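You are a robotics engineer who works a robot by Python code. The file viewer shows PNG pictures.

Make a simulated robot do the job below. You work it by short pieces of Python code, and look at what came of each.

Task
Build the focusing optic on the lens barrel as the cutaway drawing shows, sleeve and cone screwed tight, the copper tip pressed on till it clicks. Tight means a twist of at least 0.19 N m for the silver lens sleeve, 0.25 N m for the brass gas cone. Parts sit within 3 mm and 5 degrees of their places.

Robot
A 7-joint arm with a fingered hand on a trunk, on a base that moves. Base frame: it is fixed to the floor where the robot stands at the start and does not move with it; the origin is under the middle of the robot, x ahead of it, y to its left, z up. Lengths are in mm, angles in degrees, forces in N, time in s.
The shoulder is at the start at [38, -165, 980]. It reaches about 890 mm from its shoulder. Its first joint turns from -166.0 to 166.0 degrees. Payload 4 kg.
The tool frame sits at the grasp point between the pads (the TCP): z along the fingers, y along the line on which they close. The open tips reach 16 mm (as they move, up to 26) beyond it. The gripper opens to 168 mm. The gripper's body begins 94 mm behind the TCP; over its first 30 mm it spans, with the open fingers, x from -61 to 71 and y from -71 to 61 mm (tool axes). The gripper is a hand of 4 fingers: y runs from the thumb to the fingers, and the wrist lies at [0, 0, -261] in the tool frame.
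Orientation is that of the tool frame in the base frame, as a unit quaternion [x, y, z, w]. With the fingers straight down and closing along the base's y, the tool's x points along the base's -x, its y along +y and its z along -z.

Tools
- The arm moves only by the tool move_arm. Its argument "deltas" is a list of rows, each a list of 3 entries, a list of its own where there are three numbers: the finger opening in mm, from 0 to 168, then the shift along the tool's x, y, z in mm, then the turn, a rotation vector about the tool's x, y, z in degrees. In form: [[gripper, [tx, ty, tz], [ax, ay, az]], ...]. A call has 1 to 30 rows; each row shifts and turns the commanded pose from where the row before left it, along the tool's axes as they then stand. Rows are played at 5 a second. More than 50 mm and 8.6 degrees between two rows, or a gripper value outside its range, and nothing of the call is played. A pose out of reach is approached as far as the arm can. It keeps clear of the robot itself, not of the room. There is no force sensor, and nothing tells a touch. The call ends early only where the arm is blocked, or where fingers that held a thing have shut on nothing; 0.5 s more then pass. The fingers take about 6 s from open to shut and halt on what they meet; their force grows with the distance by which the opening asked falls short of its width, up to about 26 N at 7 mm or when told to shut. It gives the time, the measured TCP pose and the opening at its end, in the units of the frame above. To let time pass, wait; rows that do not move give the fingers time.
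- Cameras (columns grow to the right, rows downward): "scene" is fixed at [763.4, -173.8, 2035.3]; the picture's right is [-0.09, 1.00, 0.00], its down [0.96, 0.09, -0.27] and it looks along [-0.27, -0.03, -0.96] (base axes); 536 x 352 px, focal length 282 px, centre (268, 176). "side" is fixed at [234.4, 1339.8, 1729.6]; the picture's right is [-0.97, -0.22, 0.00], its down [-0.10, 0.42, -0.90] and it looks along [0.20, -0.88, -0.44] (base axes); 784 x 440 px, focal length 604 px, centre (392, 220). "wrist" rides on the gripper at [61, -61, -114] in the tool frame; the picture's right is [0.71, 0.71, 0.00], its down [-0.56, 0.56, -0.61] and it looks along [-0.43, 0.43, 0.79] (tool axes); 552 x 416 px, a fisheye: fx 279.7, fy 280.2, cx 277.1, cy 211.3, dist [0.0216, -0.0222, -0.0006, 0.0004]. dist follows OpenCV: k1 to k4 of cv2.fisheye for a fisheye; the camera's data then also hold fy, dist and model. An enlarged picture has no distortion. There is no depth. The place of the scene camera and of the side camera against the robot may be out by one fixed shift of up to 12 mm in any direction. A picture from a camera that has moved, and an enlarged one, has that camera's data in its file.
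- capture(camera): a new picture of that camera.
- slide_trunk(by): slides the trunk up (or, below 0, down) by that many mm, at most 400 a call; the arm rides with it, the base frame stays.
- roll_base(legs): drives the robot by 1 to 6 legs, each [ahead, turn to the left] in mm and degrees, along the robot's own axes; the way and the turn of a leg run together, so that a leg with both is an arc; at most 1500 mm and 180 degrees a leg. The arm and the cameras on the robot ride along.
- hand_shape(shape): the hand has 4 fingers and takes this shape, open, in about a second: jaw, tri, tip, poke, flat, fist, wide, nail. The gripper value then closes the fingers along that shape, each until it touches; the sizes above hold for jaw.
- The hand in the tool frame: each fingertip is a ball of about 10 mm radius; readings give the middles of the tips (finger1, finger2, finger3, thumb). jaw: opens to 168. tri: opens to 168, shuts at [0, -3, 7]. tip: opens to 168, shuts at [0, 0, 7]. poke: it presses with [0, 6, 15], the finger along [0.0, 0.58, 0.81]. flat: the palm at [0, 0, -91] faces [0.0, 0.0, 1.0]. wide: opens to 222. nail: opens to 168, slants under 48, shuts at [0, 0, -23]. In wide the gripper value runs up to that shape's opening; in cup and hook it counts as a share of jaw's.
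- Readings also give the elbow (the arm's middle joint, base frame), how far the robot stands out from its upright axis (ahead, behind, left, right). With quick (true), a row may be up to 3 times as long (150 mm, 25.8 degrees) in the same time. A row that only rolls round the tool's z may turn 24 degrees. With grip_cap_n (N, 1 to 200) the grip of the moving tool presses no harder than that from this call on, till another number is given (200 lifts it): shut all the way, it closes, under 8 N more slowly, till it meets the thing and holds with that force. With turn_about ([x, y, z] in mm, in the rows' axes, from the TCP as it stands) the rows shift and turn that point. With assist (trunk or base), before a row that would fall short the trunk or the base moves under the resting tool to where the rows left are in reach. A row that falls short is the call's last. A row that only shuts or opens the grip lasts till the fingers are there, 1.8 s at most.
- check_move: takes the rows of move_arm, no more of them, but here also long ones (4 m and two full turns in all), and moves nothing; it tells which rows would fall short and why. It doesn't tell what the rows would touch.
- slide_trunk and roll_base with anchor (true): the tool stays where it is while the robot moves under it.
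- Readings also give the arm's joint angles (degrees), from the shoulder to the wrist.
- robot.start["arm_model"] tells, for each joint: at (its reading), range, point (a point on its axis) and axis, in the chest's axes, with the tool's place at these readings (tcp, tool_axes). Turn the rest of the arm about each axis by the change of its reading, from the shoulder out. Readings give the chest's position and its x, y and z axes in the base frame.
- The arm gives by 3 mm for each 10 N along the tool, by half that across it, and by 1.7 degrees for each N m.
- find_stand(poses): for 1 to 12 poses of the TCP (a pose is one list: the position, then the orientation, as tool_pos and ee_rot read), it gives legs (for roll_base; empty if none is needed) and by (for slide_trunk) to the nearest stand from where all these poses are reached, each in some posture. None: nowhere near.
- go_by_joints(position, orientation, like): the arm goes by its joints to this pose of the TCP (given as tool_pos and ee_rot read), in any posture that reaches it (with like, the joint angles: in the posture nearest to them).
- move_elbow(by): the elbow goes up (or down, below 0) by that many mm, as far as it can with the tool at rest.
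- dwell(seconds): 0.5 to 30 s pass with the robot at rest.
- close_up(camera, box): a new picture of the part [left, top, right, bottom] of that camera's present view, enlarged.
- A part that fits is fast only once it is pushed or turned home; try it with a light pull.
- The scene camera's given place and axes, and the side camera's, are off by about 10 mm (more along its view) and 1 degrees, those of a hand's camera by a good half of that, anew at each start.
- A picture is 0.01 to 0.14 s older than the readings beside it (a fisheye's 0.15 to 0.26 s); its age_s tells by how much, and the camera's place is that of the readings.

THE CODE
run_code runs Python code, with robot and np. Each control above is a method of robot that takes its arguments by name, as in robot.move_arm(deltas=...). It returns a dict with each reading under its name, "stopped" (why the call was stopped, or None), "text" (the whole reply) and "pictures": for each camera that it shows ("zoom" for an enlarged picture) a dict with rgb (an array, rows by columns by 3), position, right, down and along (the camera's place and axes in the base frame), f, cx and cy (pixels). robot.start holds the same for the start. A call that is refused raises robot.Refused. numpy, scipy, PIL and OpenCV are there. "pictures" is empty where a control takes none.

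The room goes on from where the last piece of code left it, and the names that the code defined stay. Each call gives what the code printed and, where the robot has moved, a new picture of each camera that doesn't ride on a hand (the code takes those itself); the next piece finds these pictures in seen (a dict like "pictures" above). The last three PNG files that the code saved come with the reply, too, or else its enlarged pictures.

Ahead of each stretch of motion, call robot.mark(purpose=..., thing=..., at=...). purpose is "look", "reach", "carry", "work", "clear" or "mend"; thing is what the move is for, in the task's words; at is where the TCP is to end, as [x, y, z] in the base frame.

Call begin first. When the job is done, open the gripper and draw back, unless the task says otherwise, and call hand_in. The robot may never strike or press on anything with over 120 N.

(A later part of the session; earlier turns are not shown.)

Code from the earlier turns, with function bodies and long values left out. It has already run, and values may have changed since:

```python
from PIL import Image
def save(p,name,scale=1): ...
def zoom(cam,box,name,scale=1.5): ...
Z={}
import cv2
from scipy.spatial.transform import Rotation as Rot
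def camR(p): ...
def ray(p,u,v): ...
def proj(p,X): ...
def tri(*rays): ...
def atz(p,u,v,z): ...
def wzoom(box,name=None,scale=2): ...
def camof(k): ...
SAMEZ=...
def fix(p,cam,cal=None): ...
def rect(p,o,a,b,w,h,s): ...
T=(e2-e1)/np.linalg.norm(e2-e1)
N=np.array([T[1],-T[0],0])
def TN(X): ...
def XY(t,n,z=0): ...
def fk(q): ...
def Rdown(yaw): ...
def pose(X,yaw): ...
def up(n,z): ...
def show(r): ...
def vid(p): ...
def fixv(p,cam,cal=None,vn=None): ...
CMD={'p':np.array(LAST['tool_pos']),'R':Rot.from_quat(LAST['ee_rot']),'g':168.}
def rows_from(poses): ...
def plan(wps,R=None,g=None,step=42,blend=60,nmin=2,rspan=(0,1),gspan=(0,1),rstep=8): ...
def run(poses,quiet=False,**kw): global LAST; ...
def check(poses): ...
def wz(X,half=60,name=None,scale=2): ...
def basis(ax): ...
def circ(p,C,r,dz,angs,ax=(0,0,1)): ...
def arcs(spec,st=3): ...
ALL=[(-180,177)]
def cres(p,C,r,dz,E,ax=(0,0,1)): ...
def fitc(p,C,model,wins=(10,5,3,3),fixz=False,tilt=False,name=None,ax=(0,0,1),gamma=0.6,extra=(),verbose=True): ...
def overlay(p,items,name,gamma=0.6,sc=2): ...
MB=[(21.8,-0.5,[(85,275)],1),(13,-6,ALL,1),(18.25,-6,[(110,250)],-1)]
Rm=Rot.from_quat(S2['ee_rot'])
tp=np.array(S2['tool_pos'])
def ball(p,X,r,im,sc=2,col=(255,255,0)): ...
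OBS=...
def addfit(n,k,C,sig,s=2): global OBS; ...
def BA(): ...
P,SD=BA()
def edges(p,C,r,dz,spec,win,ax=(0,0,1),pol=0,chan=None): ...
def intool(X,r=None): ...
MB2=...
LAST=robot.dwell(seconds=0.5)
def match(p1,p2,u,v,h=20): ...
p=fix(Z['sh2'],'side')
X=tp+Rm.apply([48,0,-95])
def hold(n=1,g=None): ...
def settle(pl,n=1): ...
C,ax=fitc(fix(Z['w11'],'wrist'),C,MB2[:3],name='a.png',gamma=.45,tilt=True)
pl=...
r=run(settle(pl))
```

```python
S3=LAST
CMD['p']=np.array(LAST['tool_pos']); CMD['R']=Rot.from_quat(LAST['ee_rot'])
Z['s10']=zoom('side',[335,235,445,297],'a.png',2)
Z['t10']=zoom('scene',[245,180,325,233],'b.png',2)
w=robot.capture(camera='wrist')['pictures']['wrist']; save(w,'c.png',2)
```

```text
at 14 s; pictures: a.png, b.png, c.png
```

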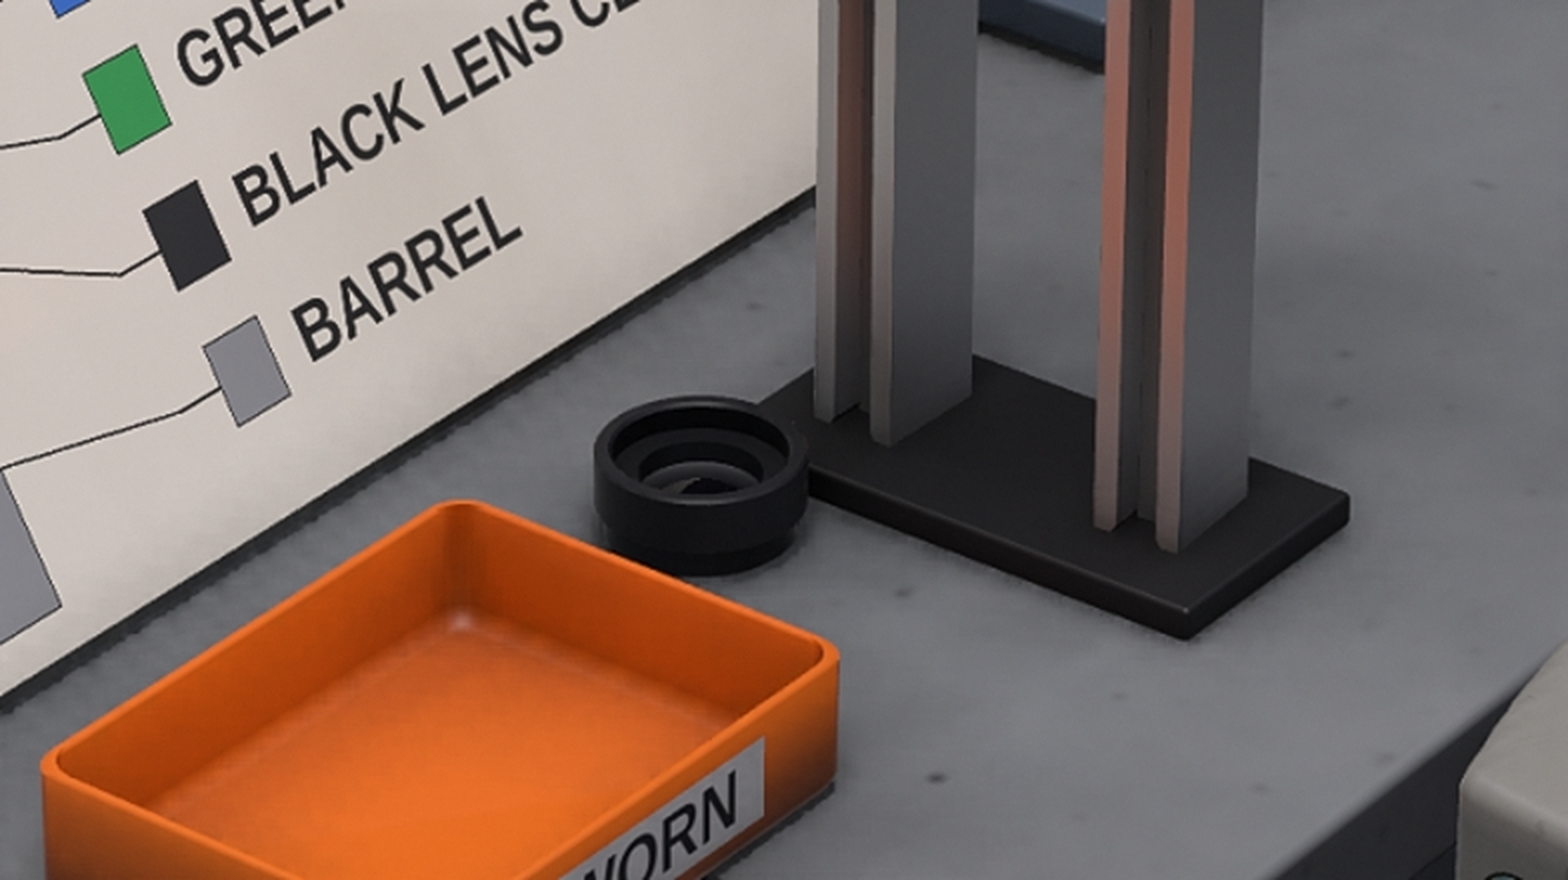

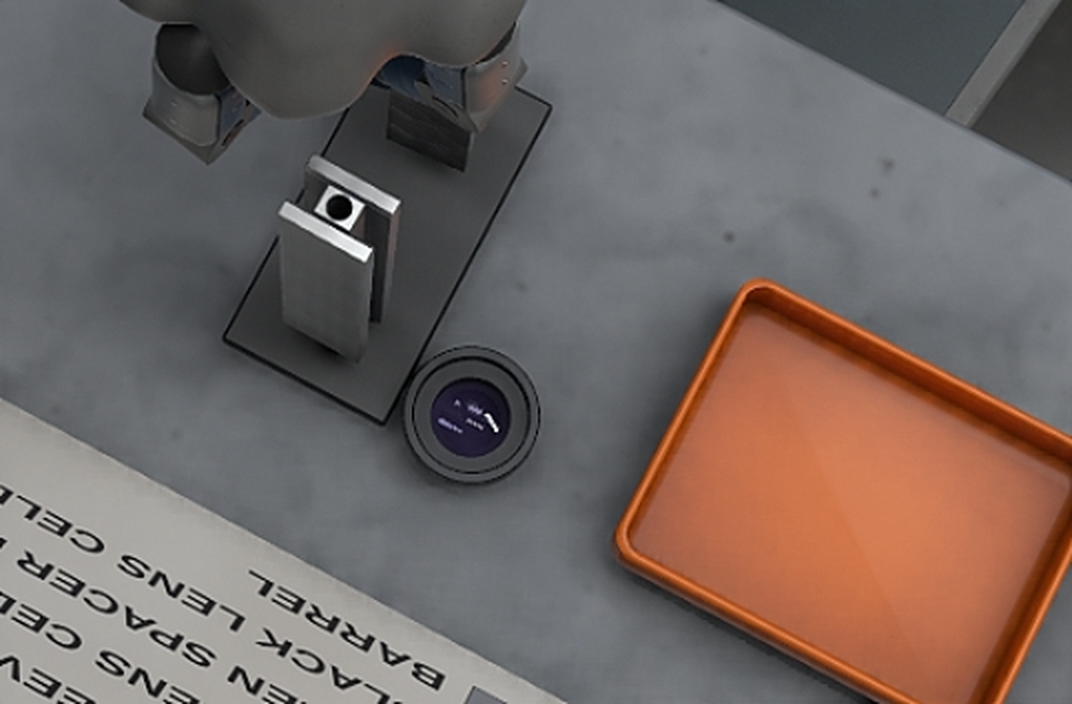

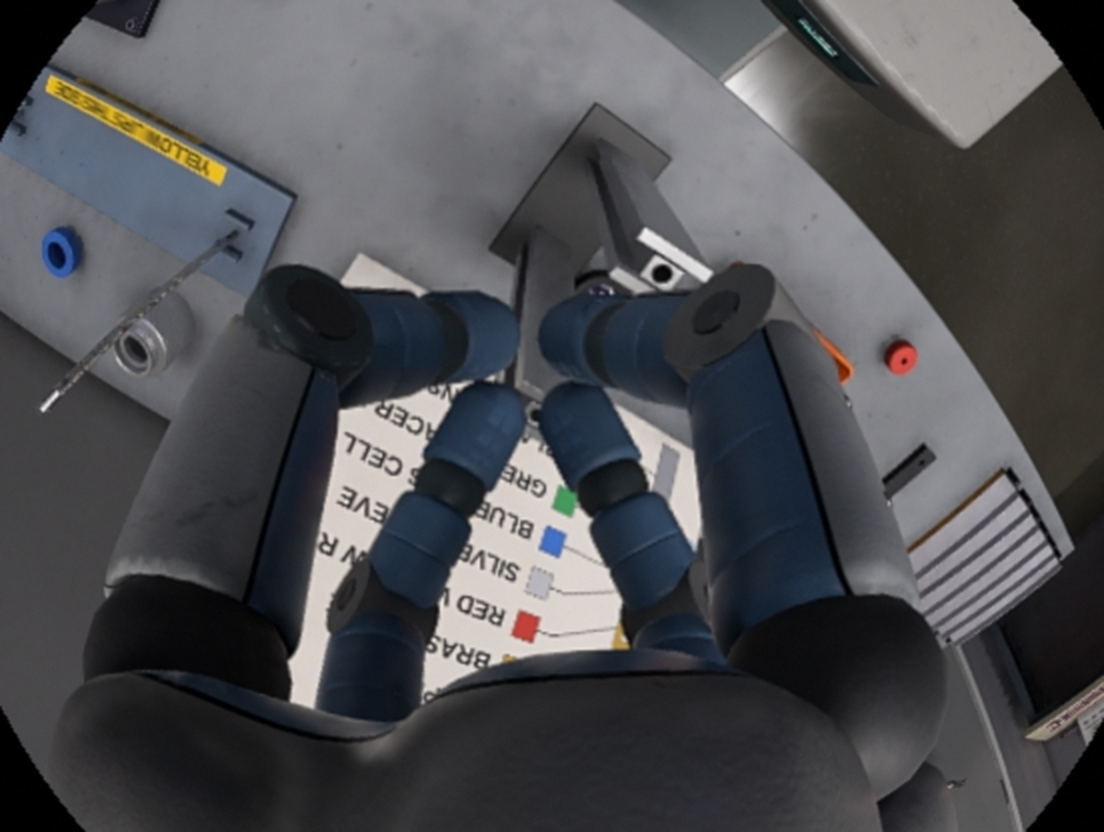

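```python
t10=fix(Z['t10'],'scene'); s10=fix(Z['s10'],'side')
def tt(a,b,n=''):
    X,e=tri(ray(t10,a[0]/2,a[1]/2),ray(s10,b[0]/2,b[1]/2)); print(n,X,TN(X),e); return X
B2=tt((472,414),(702,449),'black')
tt((550,106),(1186,611),'plate +T-N top')
tt((618,556),(462,498),'tray -T+N top')
tt((752,281),(840,650),'tray -T-N top')
for n,uv,z in [('plate',(385,422),824),('plate',(224,338),824),('post',(401,203),1011),('post',(367,264),1011),('post',(279,212),1011),('post',(314,155),1011),('hole',(340,207),1011),('board',(0,398),823),('board',(565,703),823)]:
    print(n,TN(atz(t10,uv[0]/2,uv[1]/2,z)))
print(TN(P['post2']),TN(P['post1']))
# tray unchanged?
t7=fix(Z['t7'],'scene'); print(TN(atz(t7,406/2,122/2,846)),TN(atz(t7,451/2,30/2,846)),TN(atz(t7,573/2,92/2,846)))
Z['s11']=zoom('side',[360,115,480,205],'a.png',2)
Z['t11']=zoom('scene',[230,140,310,200],'b.png',2)
zoom('scene',[260,196,300,224],'c.png',2);
```

```text
black [ 599.84 -139.9   837.28] [111.2 605.8 837.3] [0.1, 0.1]
plate +T-N top [ 494.81 -120.95  825.41] [ 86.7 502.  825.4] [0.0, 0.0]
tray -T+N top [639.85 -92.12 846.91] [171.  623.4 846.9] [2.4, 2.4]
tray -T-N top [551.27 -54.06 847.46] [170.5 527.  847.5] [0.5, 0.5]
plate [ 87.3 619.6 824. ]
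plate [ 28.5 620.1 824. ]
post [  71.9  587.4 1011. ]
post [  71.6  607.  1011. ]
post [  43.2  605.6 1011. ]
post [  44.2  586.8 1011. ]
hole [  57.5  596.4 1011. ]
board [-26.3 671.4 823. ]
board [179.3 671.4 823. ]
[  57.9  595.8 1011.2] [  57.9  525.9 1011.2]
[171.3 625.2 846. ] [169.6 527.5 846. ] [296.9 526.3 846. ]
at 14 s; pictures: a.png, b.png, c.png
```

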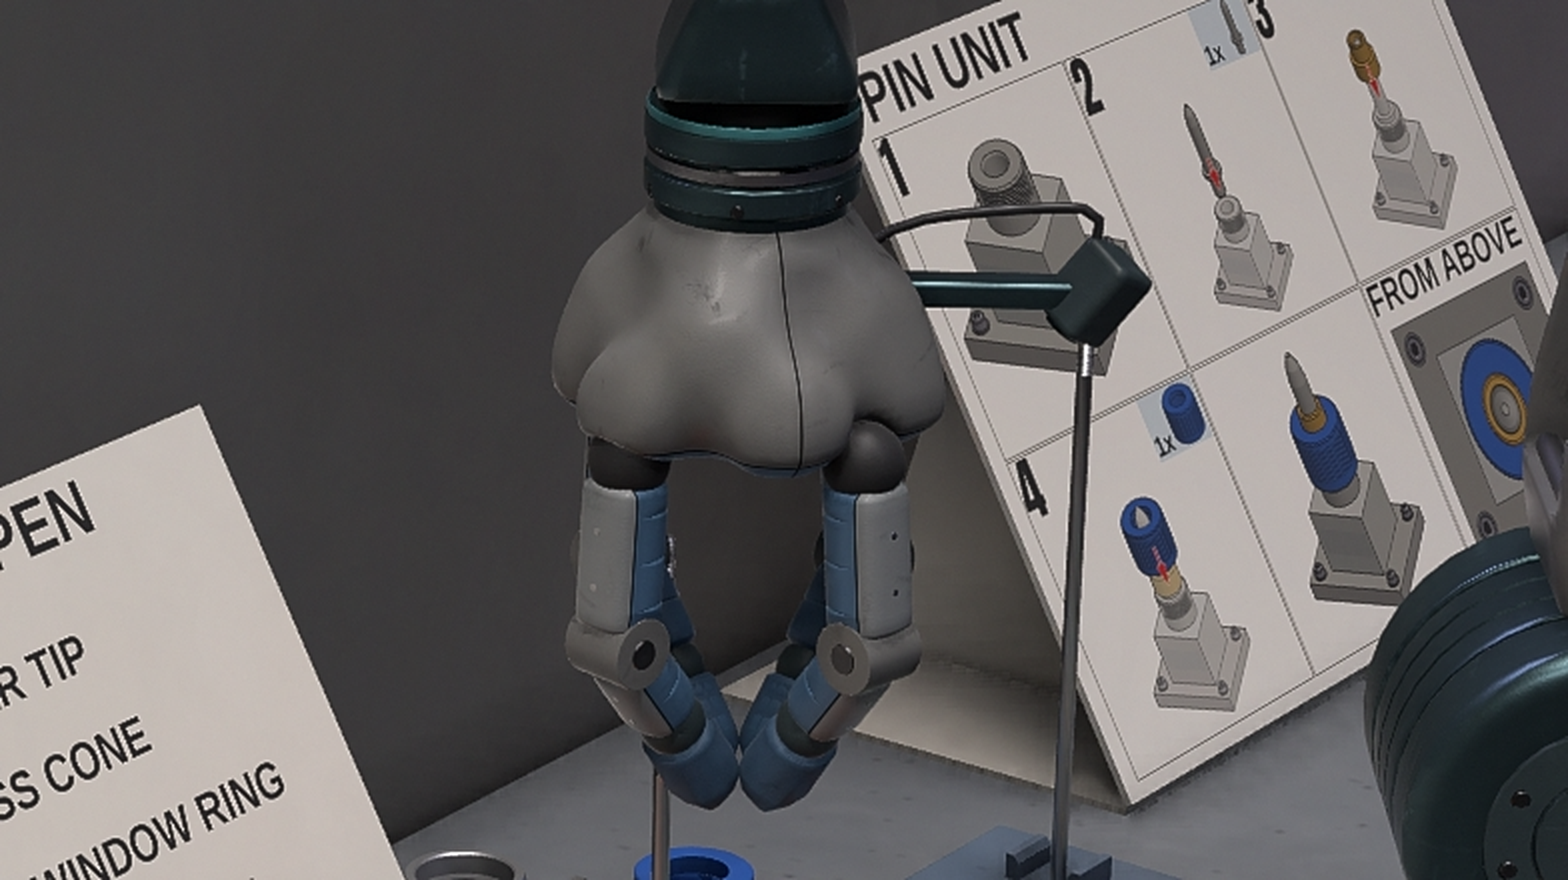

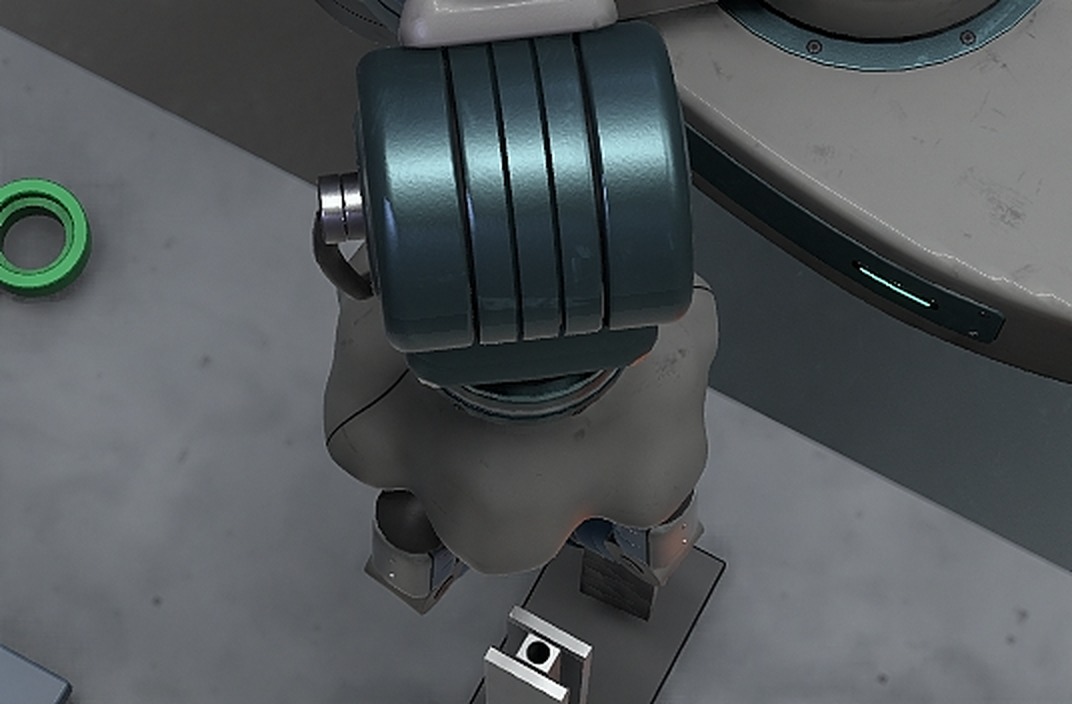

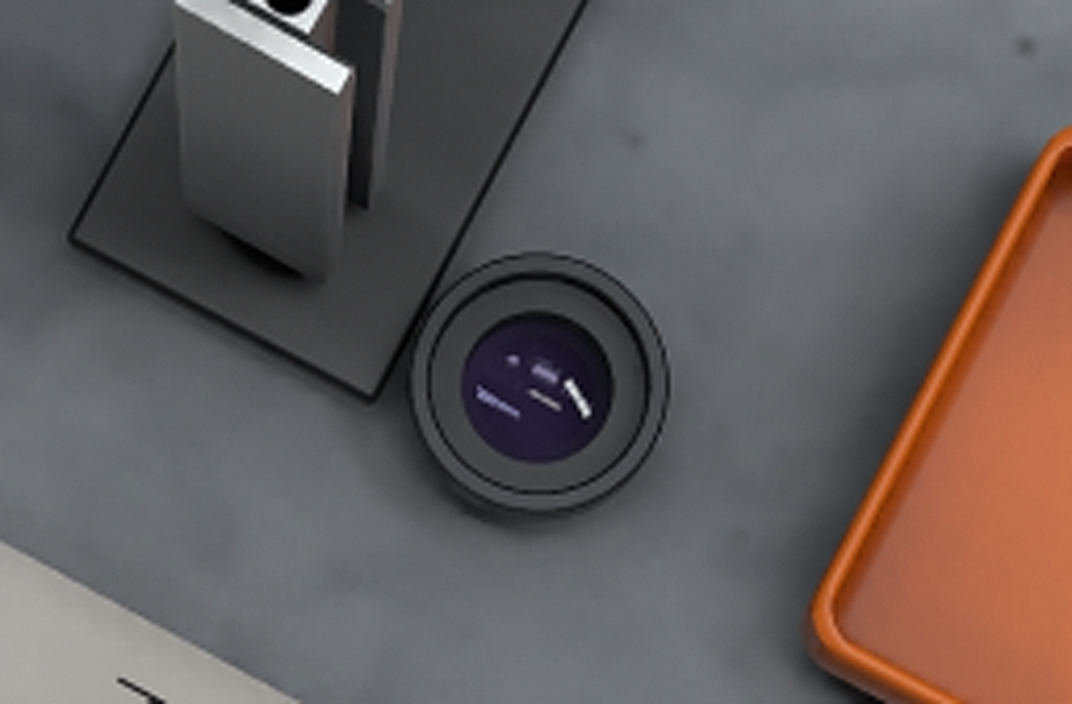

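```python
# drop the lagged w6/w7 view from the fit, use the resting w10 view instead
OBS=[o for o in OBS if o[1] not in ('w6','w7')]; RANGE=[]
C10,_=fitc(fix(Z['w10'],'wrist'),[632.3,122.7,839.5],MB2)
addfit('black','w10',C10,0.7)
OBS+=[('black2','t10',472,414,2),('black2','s10',702,449,2)]; SAMEZ.append(('black','black2'))
Z['w13'],_=wzoom([200,40,370,170],'c.png')
P,SD=BA()
for n in ['barrel','black','black2','green','spot','post1']: print(n,P[n],TN(P[n]))
print(proj(fix(Z['w13'],'wrist'),P['post1'])*2)
def finger(rho,zt=7,rb=45,zb=-91,L1=60,L2=50):
    B=np.array([rb,zb]);Tp=np.array([rho,zt]);d=Tp-B;D=np.linalg.norm(d);a=(L1*L1-L2*L2+D*D)/(2*D);h=np.sqrt(max(0,L1*L1-a*a));u=d/D
    return B,B+a*u+h*np.array([u[1],-u[0]]),Tp
DIRS=np.array([[1,0],[0,1],[-1,0],[0,-1]])
def drawhand(p,pos,R,w,name):
    im=cv2.resize((255*(p['rgb']/255.)**.6).astype(np.uint8),None,fx=2,fy=2,interpolation=cv2.INTER_CUBIC)
    B,K,Tp=finger(w/2+9.3)
    for d in DIRS:
        for X,r in [(B,11.5),(K,12),(Tp,9.5),(Tp+(K-Tp)*.25,11)]: ball(p,pos+R.apply([d[0]*X[0],d[1]*X[0],X[1]]),r,im)
    for z in [-91,-115]:
        t=np.radians(np.arange(0,360,4))
        for u,v in proj(p,pos+R.apply(np.c_[56*np.cos(t),56*np.sin(t),0*t+z]))*2: cv2.circle(im,(int(u),int(v)),1,(255,0,255),-1)
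    Image.fromarray(im).save(name)
drawhand(fix(Z['sh3'],'side'),np.array([632.4,123.1,838.9]),Rm,55.9,'a.png')
drawhand(fix(Z['s11'],'side'),np.array(S3['tool_pos']),Rot.from_quat(S3['ee_rot']),21.1,'b.png')
```

```text
fit [632.26 122.73 839.51] tilt [0. 0.] [(32, 0.13, 0.18), (114, -0.03, 0.03), (36, 0.02, 0.04), (20, 0.15, 0.23)]
   black w3 [-0.   3.7]
  range black w10 1.54
19.00941299068019 {'scene': array([-1.5 ,  3.15,  0.22, -0.91,  0.06,  0.8 ]), 'side': array([-0.13,  6.31,  4.61,  0.11, -0.13, -0.62]), 'wrist': array([ 5.21,  3.62,  3.15,  0.11,  0.2 , -0.07])} [0.82 0.85 1.05 0.14 0.14 0.15]
[array([-0.05, -0.05, -0.07, -0.06,  0.08, -0.05]), array([ 0.02, -0.03,  0.01,  0.04, -0.06,  0.02]), array([ 0.19,  0.14,  0.1 ,  0.03, -0.06,  0.02]), array([-0.16,  0.18, -0.31,  0.02,  0.04,  0.02])]
barrel [ 385.88 -519.44  875.16] [-322.2  561.2  875.2]
black [632.61 123.44 837.36] [365.7 530.7 837.4]
black2 [ 599.82 -139.93  837.33] [111.2 605.8 837.3]
green [ 389.76 -392.37  835.35] [-204.1  514.   835.3]
spot [ 524.56 -331.15  817.89] [-94.2 613.2 817.9]
post1 [ 505.26 -156.88 1011.21] [  57.9  525.9 1011.2]
[[809.85 792.65]]
at 14 s; pictures: c.png, a.png, b.png
```

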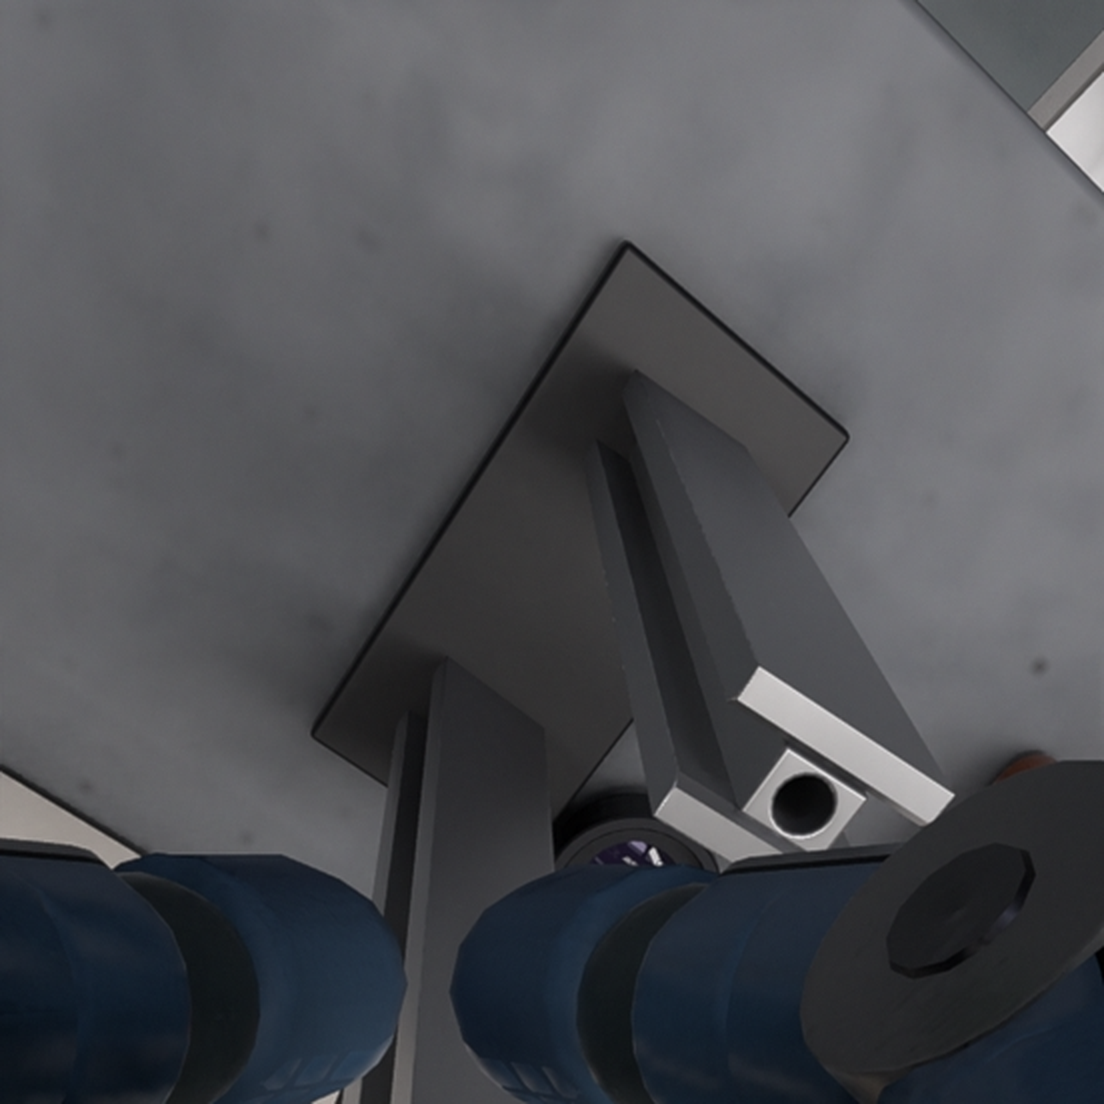

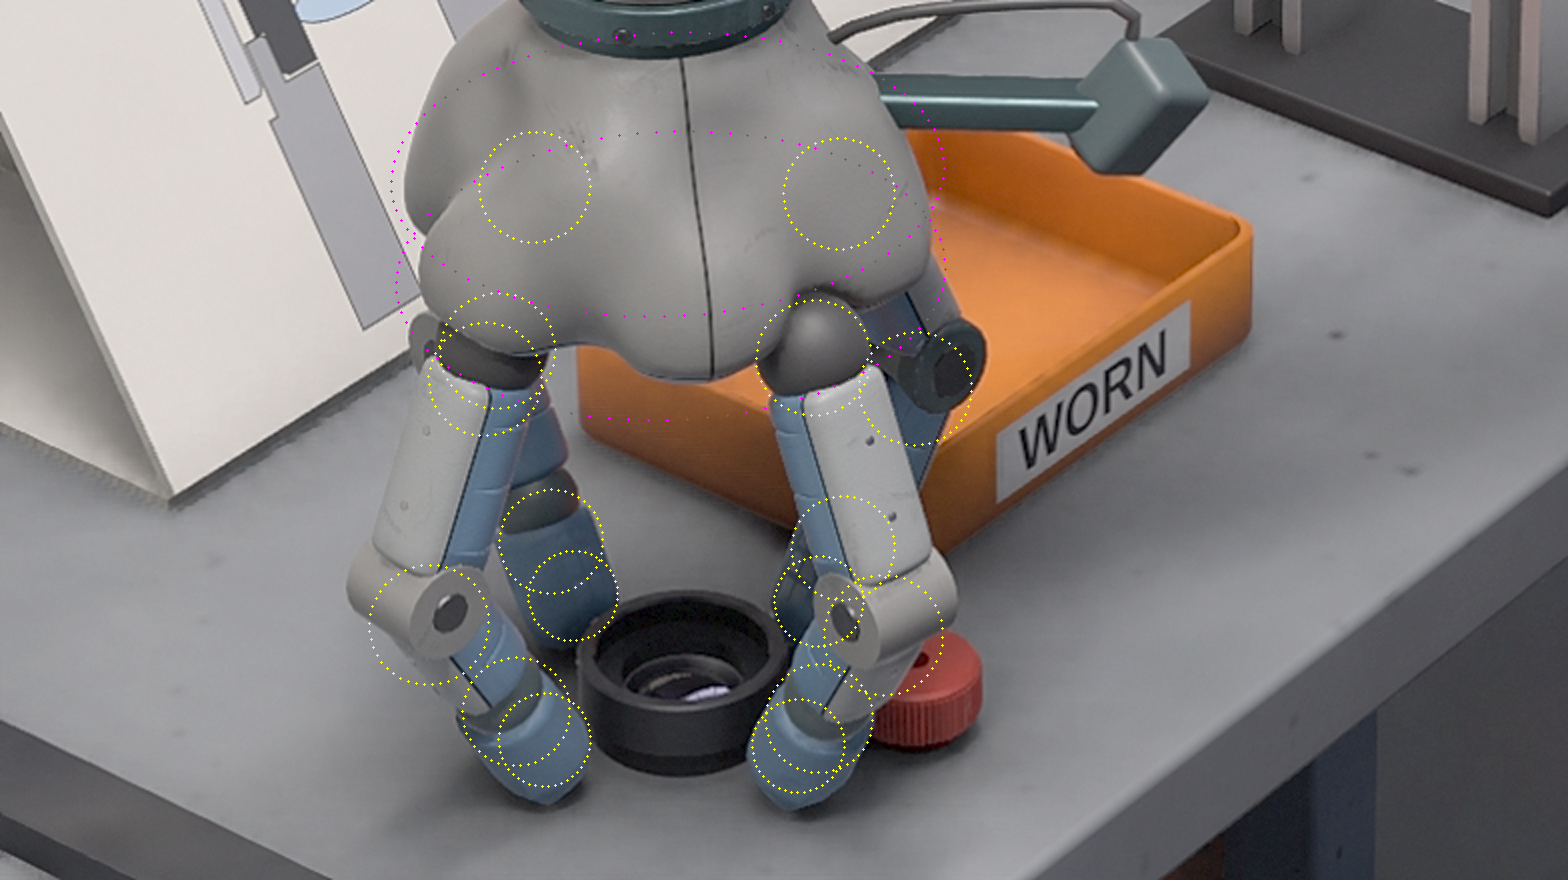

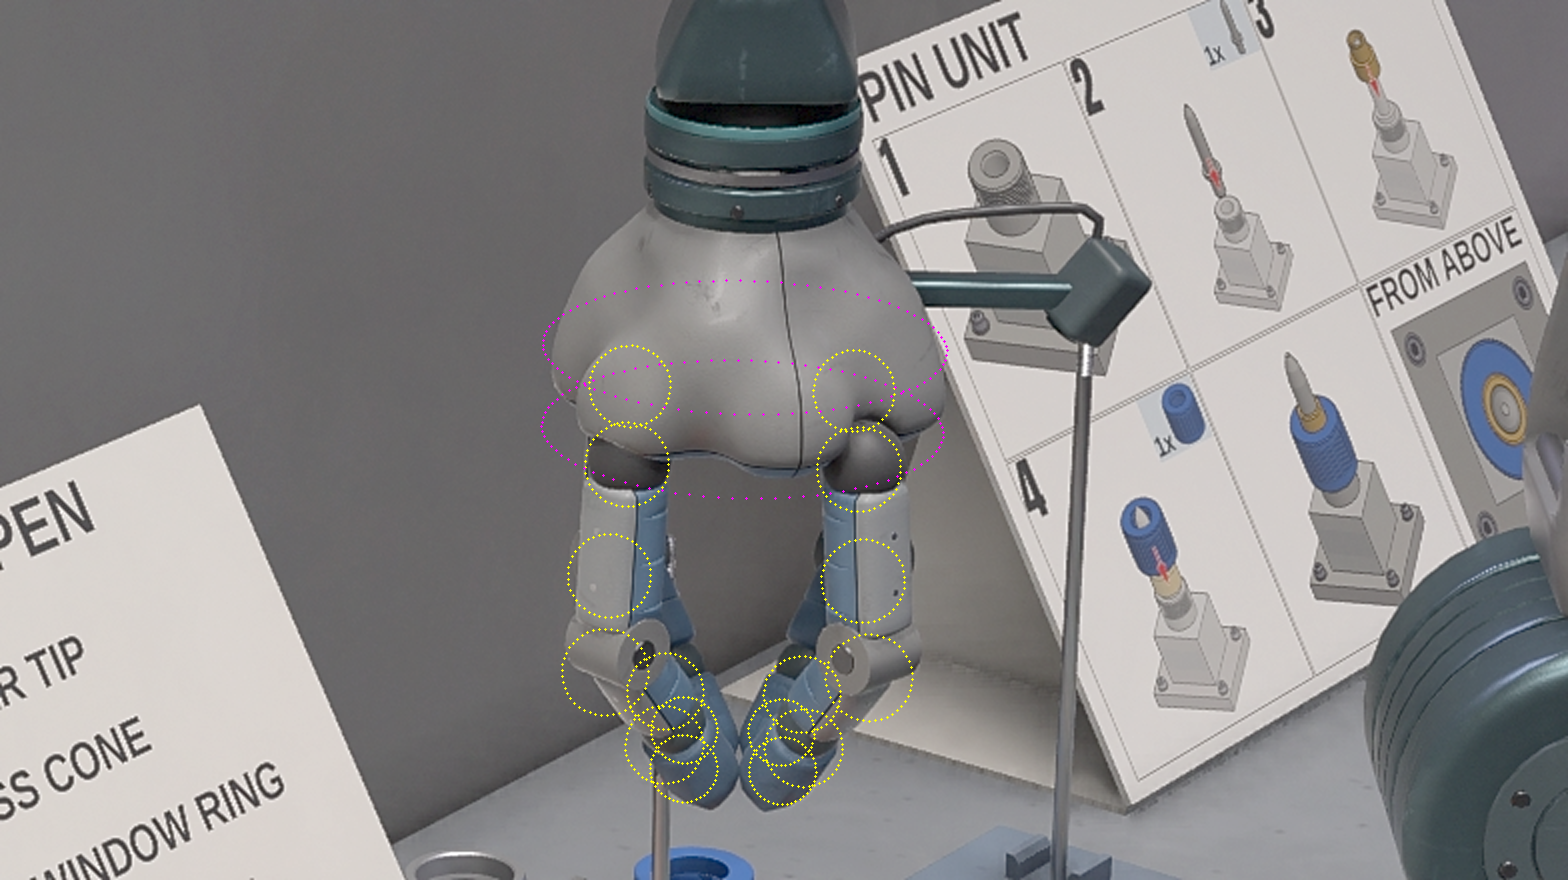

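```python
from scipy.optimize import minimize
TAB=818.3
M_TN=np.array([T,N,[0,0,1]])   # base -> (T,N,z) coordinates (mirror frame, for distances only)
def handpts(w):
    B,K,Tp=finger(w/2+9.3,L1=55,L2=55); S=[]
    prof=[(Tp,9.5)]+[(Tp+(K-Tp)*u,r) for u,r in [(.1,10),(.2,10.8),(.3,11),(.45,10),(.6,10.5),(.8,11)]]+[(K,14)]+[(K+(B-K)*u,12.5) for u in (.25,.5,.75)]+[(B,11.5)]
    for i,d in enumerate(DIRS):
        S+=[[d[0]*X[0],d[1]*X[0],X[1],r,i] for X,r in prof]
    t=np.radians(np.arange(0,360,6))
    for z,r in [(-94,56),(-110,56),(-125,56),(-145,50),(-170,36),(-190,45),(-220,52),(-261,58)]: S+=[[r*np.cos(a),r*np.sin(a),z,0,4] for a in t]
    S+=[[65,-65,-124,20,5],[48,-48,-125,12,5]]
    return np.array(S)
def sdbox(X,lo,hi):
    lo,hi=np.array(lo,float),np.array(hi,float); q=np.abs(X-(lo+hi)/2)-(hi-lo)/2
    return np.linalg.norm(np.maximum(q,0),axis=1)+np.minimum(q.max(1),0)
def sdboard(X,t0,t1,n0):
    u=(X[:,1]-n0)*.5+(X[:,2]-823)*.866; v=(X[:,1]-n0)*.866-(X[:,2]-823)*.5
    return sdbox(np.c_[X[:,0],u,v],[t0,-3,0],[t1,300,5])
def obst(X):
    return {'table':X[:,2]-TAB,'plate':sdbox(X,[28,502,800],[87.3,620,824.5]),'post2':sdbox(X,[43,586.5,800],[72,607,1011]),'post1':sdbox(X,[43,515.5,800],[72,536.5,1011]),
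     'tray':sdbox(X,[172,528,800],[295,623,843])-4,'board':sdboard(X,-46,373,671),'louvre':sdboard(X,519,940,729),'wall':932-X[:,1],
     'rod1':sdbox(X,[-135,701,800],[-135,701,1040])-3.5,'rod2':sdbox(X,[-385,698,800],[-385,698,1040])-3.5}
def clear(pos,R,w,cell=None):
    S=handpts(w); X=(pos+R.apply(S[:,:3]))@M_TN.T
    D={k:float((v-S[:,3]).min()) for k,v in obst(X).items()}
    if cell is not None:
        q=np.c_[np.hypot(X[:,0]-cell[0],X[:,1]-cell[1])-21.9,X[:,2]-(TAB+19.5)]
        D['cell']=float((np.linalg.norm(np.maximum(q,0),axis=1)+np.minimum(q.max(1),0)-S[:,3]).min())
    return D
def gpose(t,n,z,th,ph,yaw):
    R=Rot.from_rotvec(np.radians(np.cross([0,0,1],T*th+N*ph)))*Rdown(yaw)
    return XY(t,n,z)-R.apply([0,0,7]),R
def fmt(D): return {k:round(v,1) for k,v in D.items() if v<15}
for th in [5,6,7,8,9]:
    def f(x):
        D=clear(*gpose(x[0],x[1],832.3,th,x[2],x[3]),x[4],(111.2,605.8)); D['table']+=2; D['plate']+=1;D['cell']+=1.5
        return -min(D.values())+0.2*abs(x[2])
    s=minimize(f,[118,606,0,-68.5,55],method='Nelder-Mead',options=dict(initial_simplex=np.array([118,606,0,-68.5,55])+np.r_[np.zeros((1,5)),np.diag([2,2,1,3,2])],maxfev=400))
    x=s.x; print(th,x,fmt(clear(*gpose(x[0],x[1],832.3,th,x[2],x[3]),x[4],(111.2,605.8))))
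print('closed')
for th in [0,1.5,3]:
    def f(x):
        D=clear(*gpose(x[0],x[1],831,th,0,x[2]),46); D['table']+=5
        return -min(D.values())
    s=minimize(f,[127,606,-68.5],method='Nelder-Mead',options=dict(initial_simplex=np.array([127,606,-68.5])+np.r_[np.zeros((1,3)),np.diag([2,4,3])],maxfev=300))
    x=s.x; print(th,x,fmt(clear(*gpose(x[0],x[1],831,th,0,x[2]),46)))
```

```text
5 [121.85 605.77  -0.09 -62.63  61.45] {'table': 1.8, 'plate': 1.6, 'post2': 2.9, 'post1': 12.8, 'tray': 2.6, 'cell': 1.0}
6 [119.56 605.69   0.07 -67.78  57.05] {'table': 1.6, 'plate': 2.4, 'post2': 2.5, 'post1': 9.8, 'tray': 2.6, 'cell': 1.0}
7 [118.48 605.62  -0.17 -67.13  57.38] {'table': 1.2, 'plate': 2.2, 'post2': 3.2, 'post1': 9.8, 'tray': 3.3, 'cell': 1.7}
8 [117.14 606.66  -0.   -68.53  56.38] {'table': 0.8, 'plate': 2.5, 'post2': 3.8, 'post1': 10.2, 'tray': 3.0, 'cell': 1.3}
9 [114.14 605.78   0.   -68.13  50.88] {'table': 0.6, 'plate': 2.4, 'post2': 2.7, 'post1': 10.6, 'tray': 5.9, 'cell': 1.1}
closed
0 [129.51 611.28 -61.58] {'table': 3.2, 'plate': 8.2, 'post2': 2.1, 'tray': 2.1}
1.5 [127.86 610.84 -62.18] {'table': 2.5, 'plate': 7.4, 'post2': 2.9, 'tray': 2.9}
3 [126.08 610.16 -62.45] {'table': 1.9, 'plate': 6.3, 'post2': 3.5, 'tray': 3.5}
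at 14 s; pictures: none, as the robot has not moved
```

```python
CMD['g']=15.
pg,Rg=gpose(119,606,832.6,6.5,0,-66)
pl=plan([XY(165,606,1070),pg+XY(12,0,45)],R=Rg,g=58,blend=60,step=30,gspan=(0,.6),rspan=(0.35,1))
def pathclear(pl,w=None,cell=None):
    Ds=[clear(p,R,g if w is None else w,cell) for p,R,g in pl]
    print({k:round(min(D[k] for D in Ds),1) for k in Ds[0]})
pathclear(pl,cell=(111.2,605.8)); check(pl)
robot.mark(purpose='mend',thing='black lens cell',at=pg.round().tolist())
r=run(settle(pl,2))
Z['w14'],_=wzoom([130,60,400,290])
p=fix(Z['w14'],'wrist')
C,ax=fitc(p,P['black2'],MB,name='a.png',gamma=.5); print(TN(C),TN(np.array(r['tool_pos'])),TN(CMD['p']))
zoom('side',[325,195,455,295],'b.png',2);zoom('scene',[245,175,325,233],'c.png',2);
```

```text
{'table': 46.6, 'plate': 48.9, 'post2': 8.8, 'post1': 15.3, 'tray': 21.6, 'board': 50.0, 'louvre': 338.5, 'wall': 251.4, 'rod1': 181.9, 'rod2': 390.0, 'cell': 33.8}
12 every row is in reach
fingertips at the last pose, as now bent (base frame): [[601.0, -110.0, 877.0], [617.0, -117.0, 877.0], [612.0, -133.0, 879.0], [595.0, -127.0, 879.0]]
stopped None t 16.7 pos [606.7, -121.9, 884.7] rot [0.544, 0.837, -0.055, 0.009] w 56.9
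 q [27.0, -84.6, 10.4, 122.5, 6.7, 51.8, -2.9] tips [[38.7, 0.1, 7.2], [-0.9, 37.6, 7.1], [-38.4, 0.2, 7.4], [-0.3, -39.8, 7.3]] base [190.3, -53.5, -31.6] chest [190.5, -53.5, 1060.6]
 err p [-1.53 -0.79  0.14] rot [ 0.11 -0.03 -0.04]
fit [ 599.69 -140.65  837.76] tilt [0. 0.] [(57, 0.07, 0.09), (109, -0.07, 0.08), (40, -0.0, 0.03)]
[110.5 606.  837.8] [130.5 604.9 884.7] [131.8 606.  884.6]
at 17 s; pictures: scene, side, a.png, b.png, c.png
```

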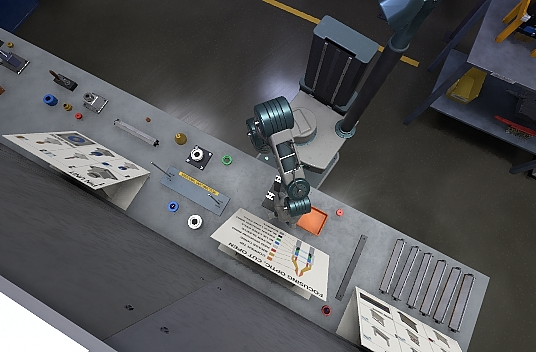

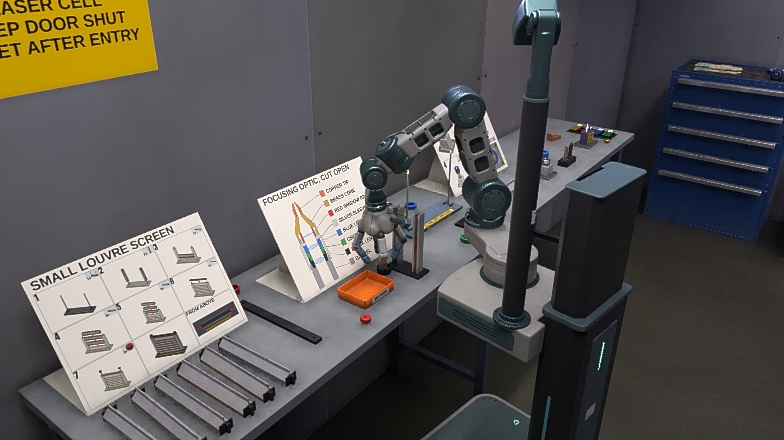

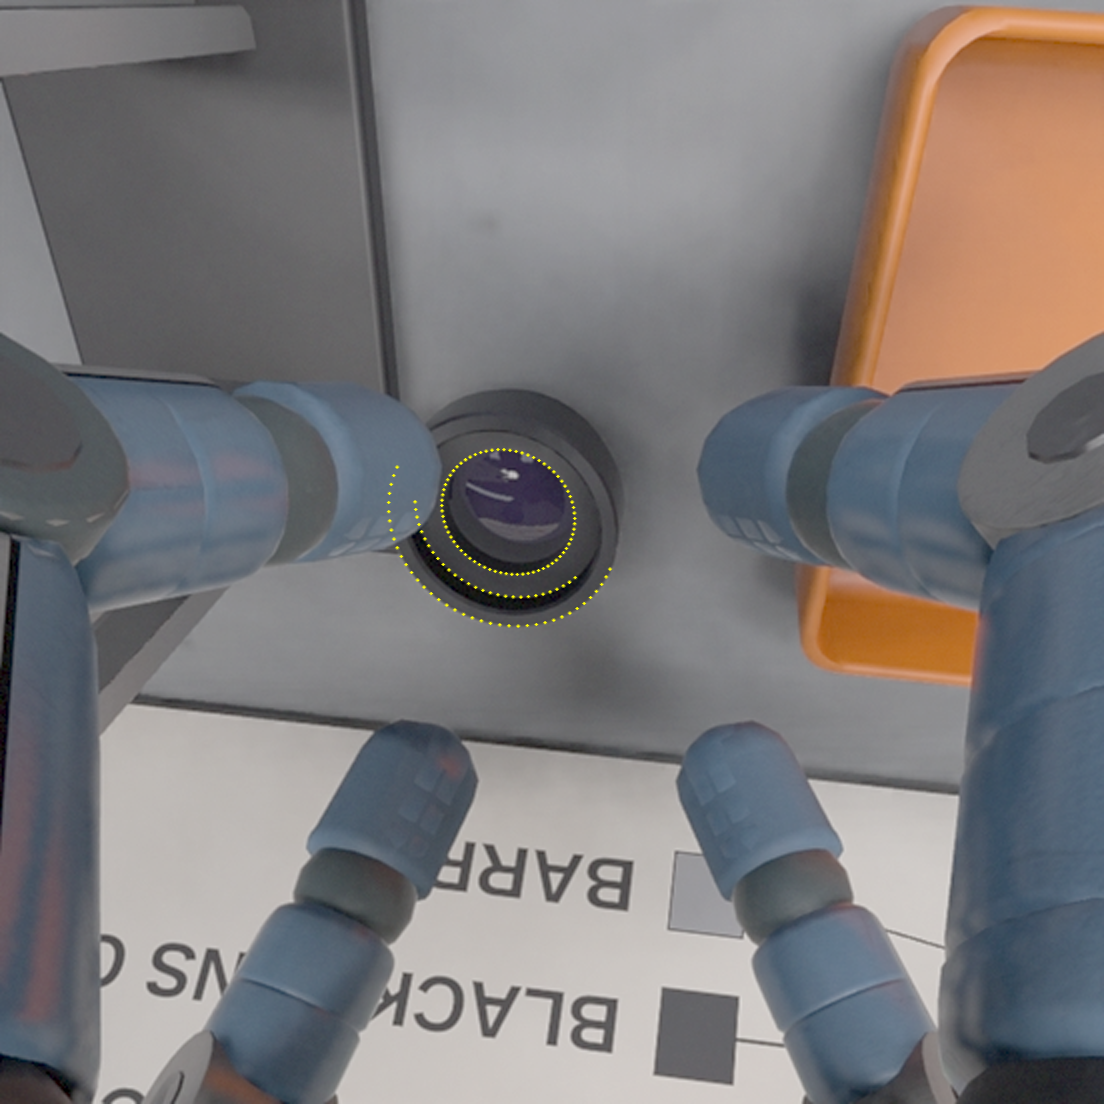

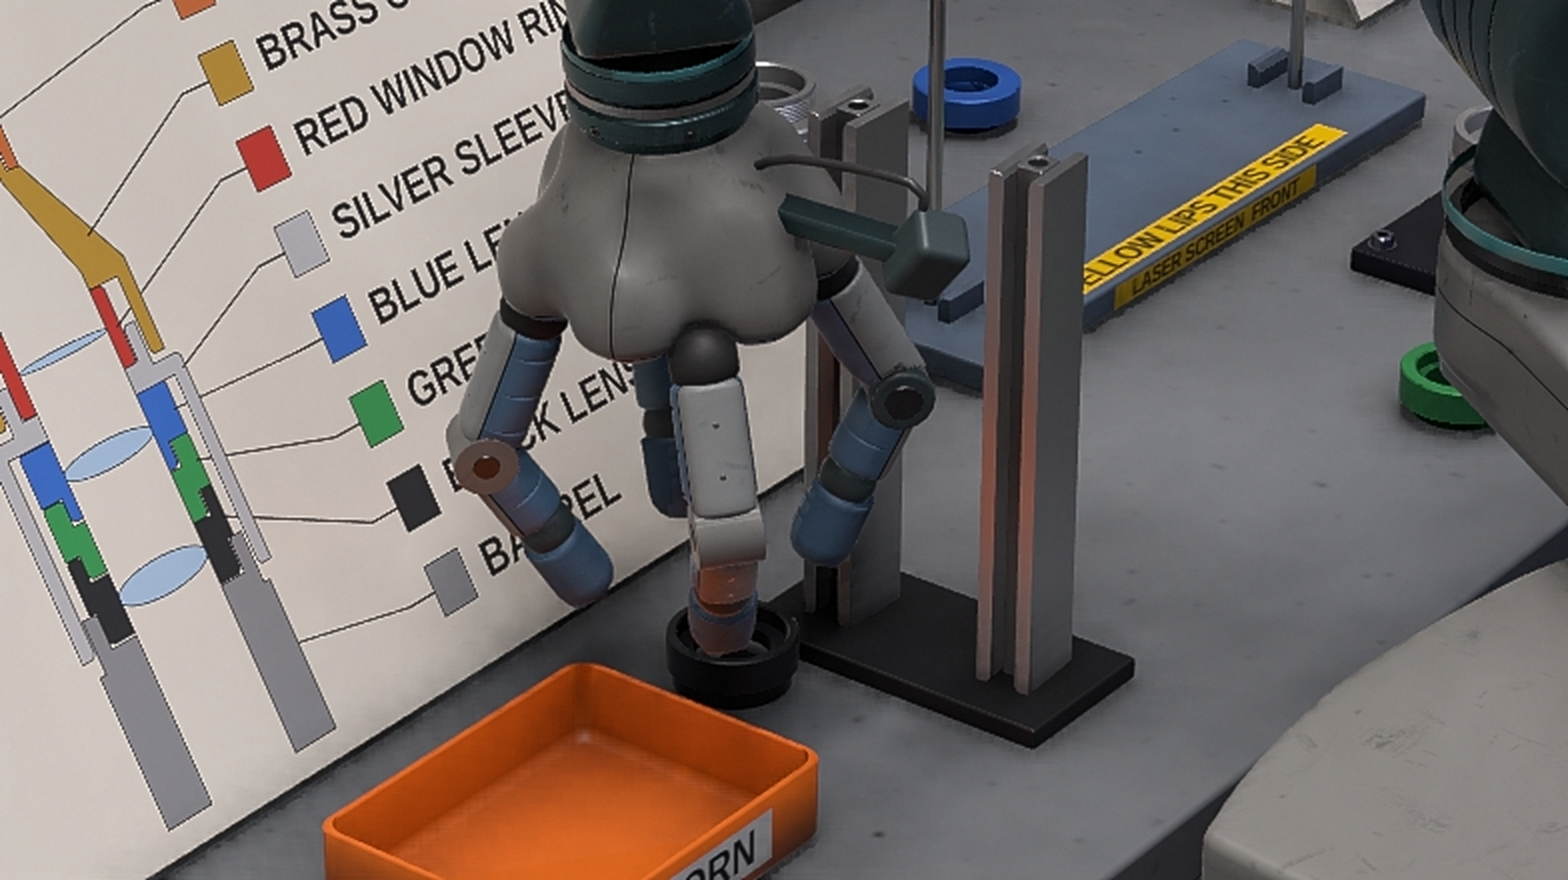

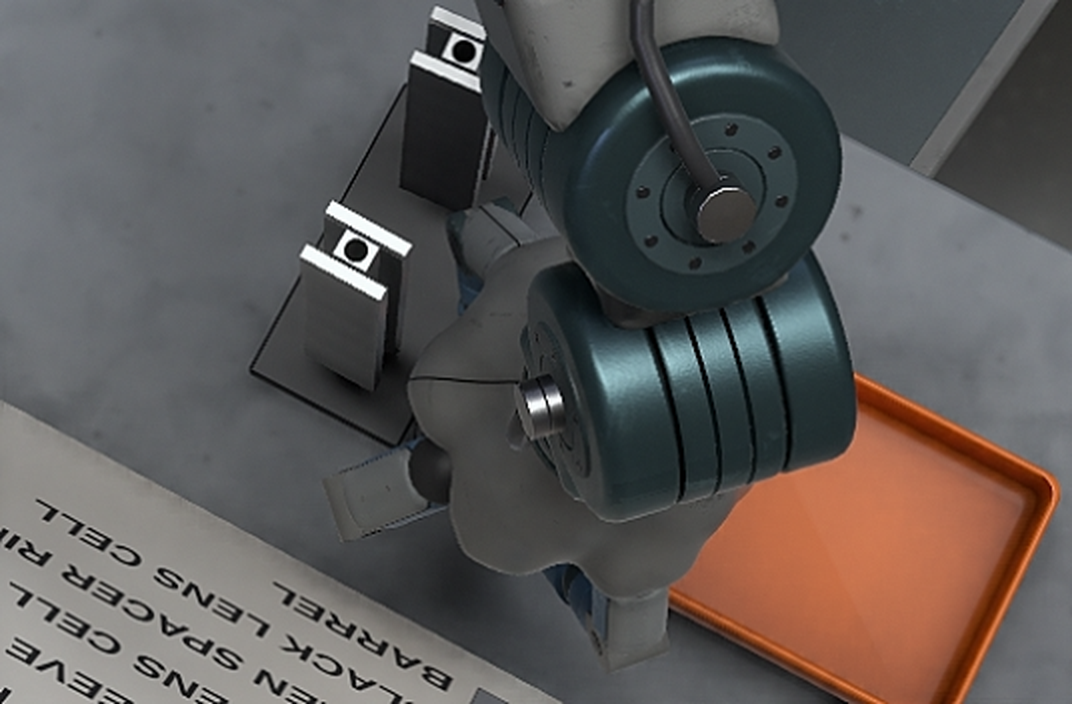

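```python
CMD['p']=CMD['p']-XY(0.9,0.8,0)
pl=plan([pg+XY(0.5,0,16),pg],step=10,blend=12)
pathclear(pl,w=57.5,cell=(111,606))
r=run(settle(pl,1))
Z['w15'],_=wzoom([130,60,400,290])
p=fix(Z['w15'],'wrist')
C,ax=fitc(p,P['black2'],MB,name='a.png',gamma=.5); print(TN(C),TN(np.array(r['tool_pos'])),TN(CMD['p']),intool(C))
zoom('side',[335,225,445,295],'b.png',2);zoom('scene',[245,175,325,233],'c.png',2);
```

```text
{'table': 1.6, 'plate': 2.4, 'post2': 2.8, 'post1': 11.1, 'tray': 3.9, 'board': 27.6, 'louvre': 341.3, 'wall': 263.2, 'rod1': 202.3, 'rod2': 449.4, 'cell': 1.1}
stopped None t 18.8 pos [602.5, -132.4, 841.6] rot [0.543, 0.838, -0.057, 0.008] w 58.3
 q [31.0, -87.1, 17.7, 123.2, 5.9, 44.1, -3.3] tips [[38.7, 0.1, 7.2], [-0.9, 37.6, 7.1], [-38.4, 0.2, 7.4], [-0.3, -39.8, 7.3]] base [190.3, -53.5, -31.6] chest [192.0, -53.5, 1061.0]
 err p [-0.93 -0.29  2.04] rot [-0.02  0.2   0.11]
fit [ 599.8  -139.83  839.29] tilt [0. 0.] [(55, 0.03, 0.12), (108, -0.03, 0.06), (47, 0.02, 0.04)]
[111.3 605.7 839.3] [119.2 605.3 841.6] [119.8 606.  839.6] [-5.47 -5.26  3.2 ]
at 19 s; pictures: scene, side, a.png, b.png, c.png
```

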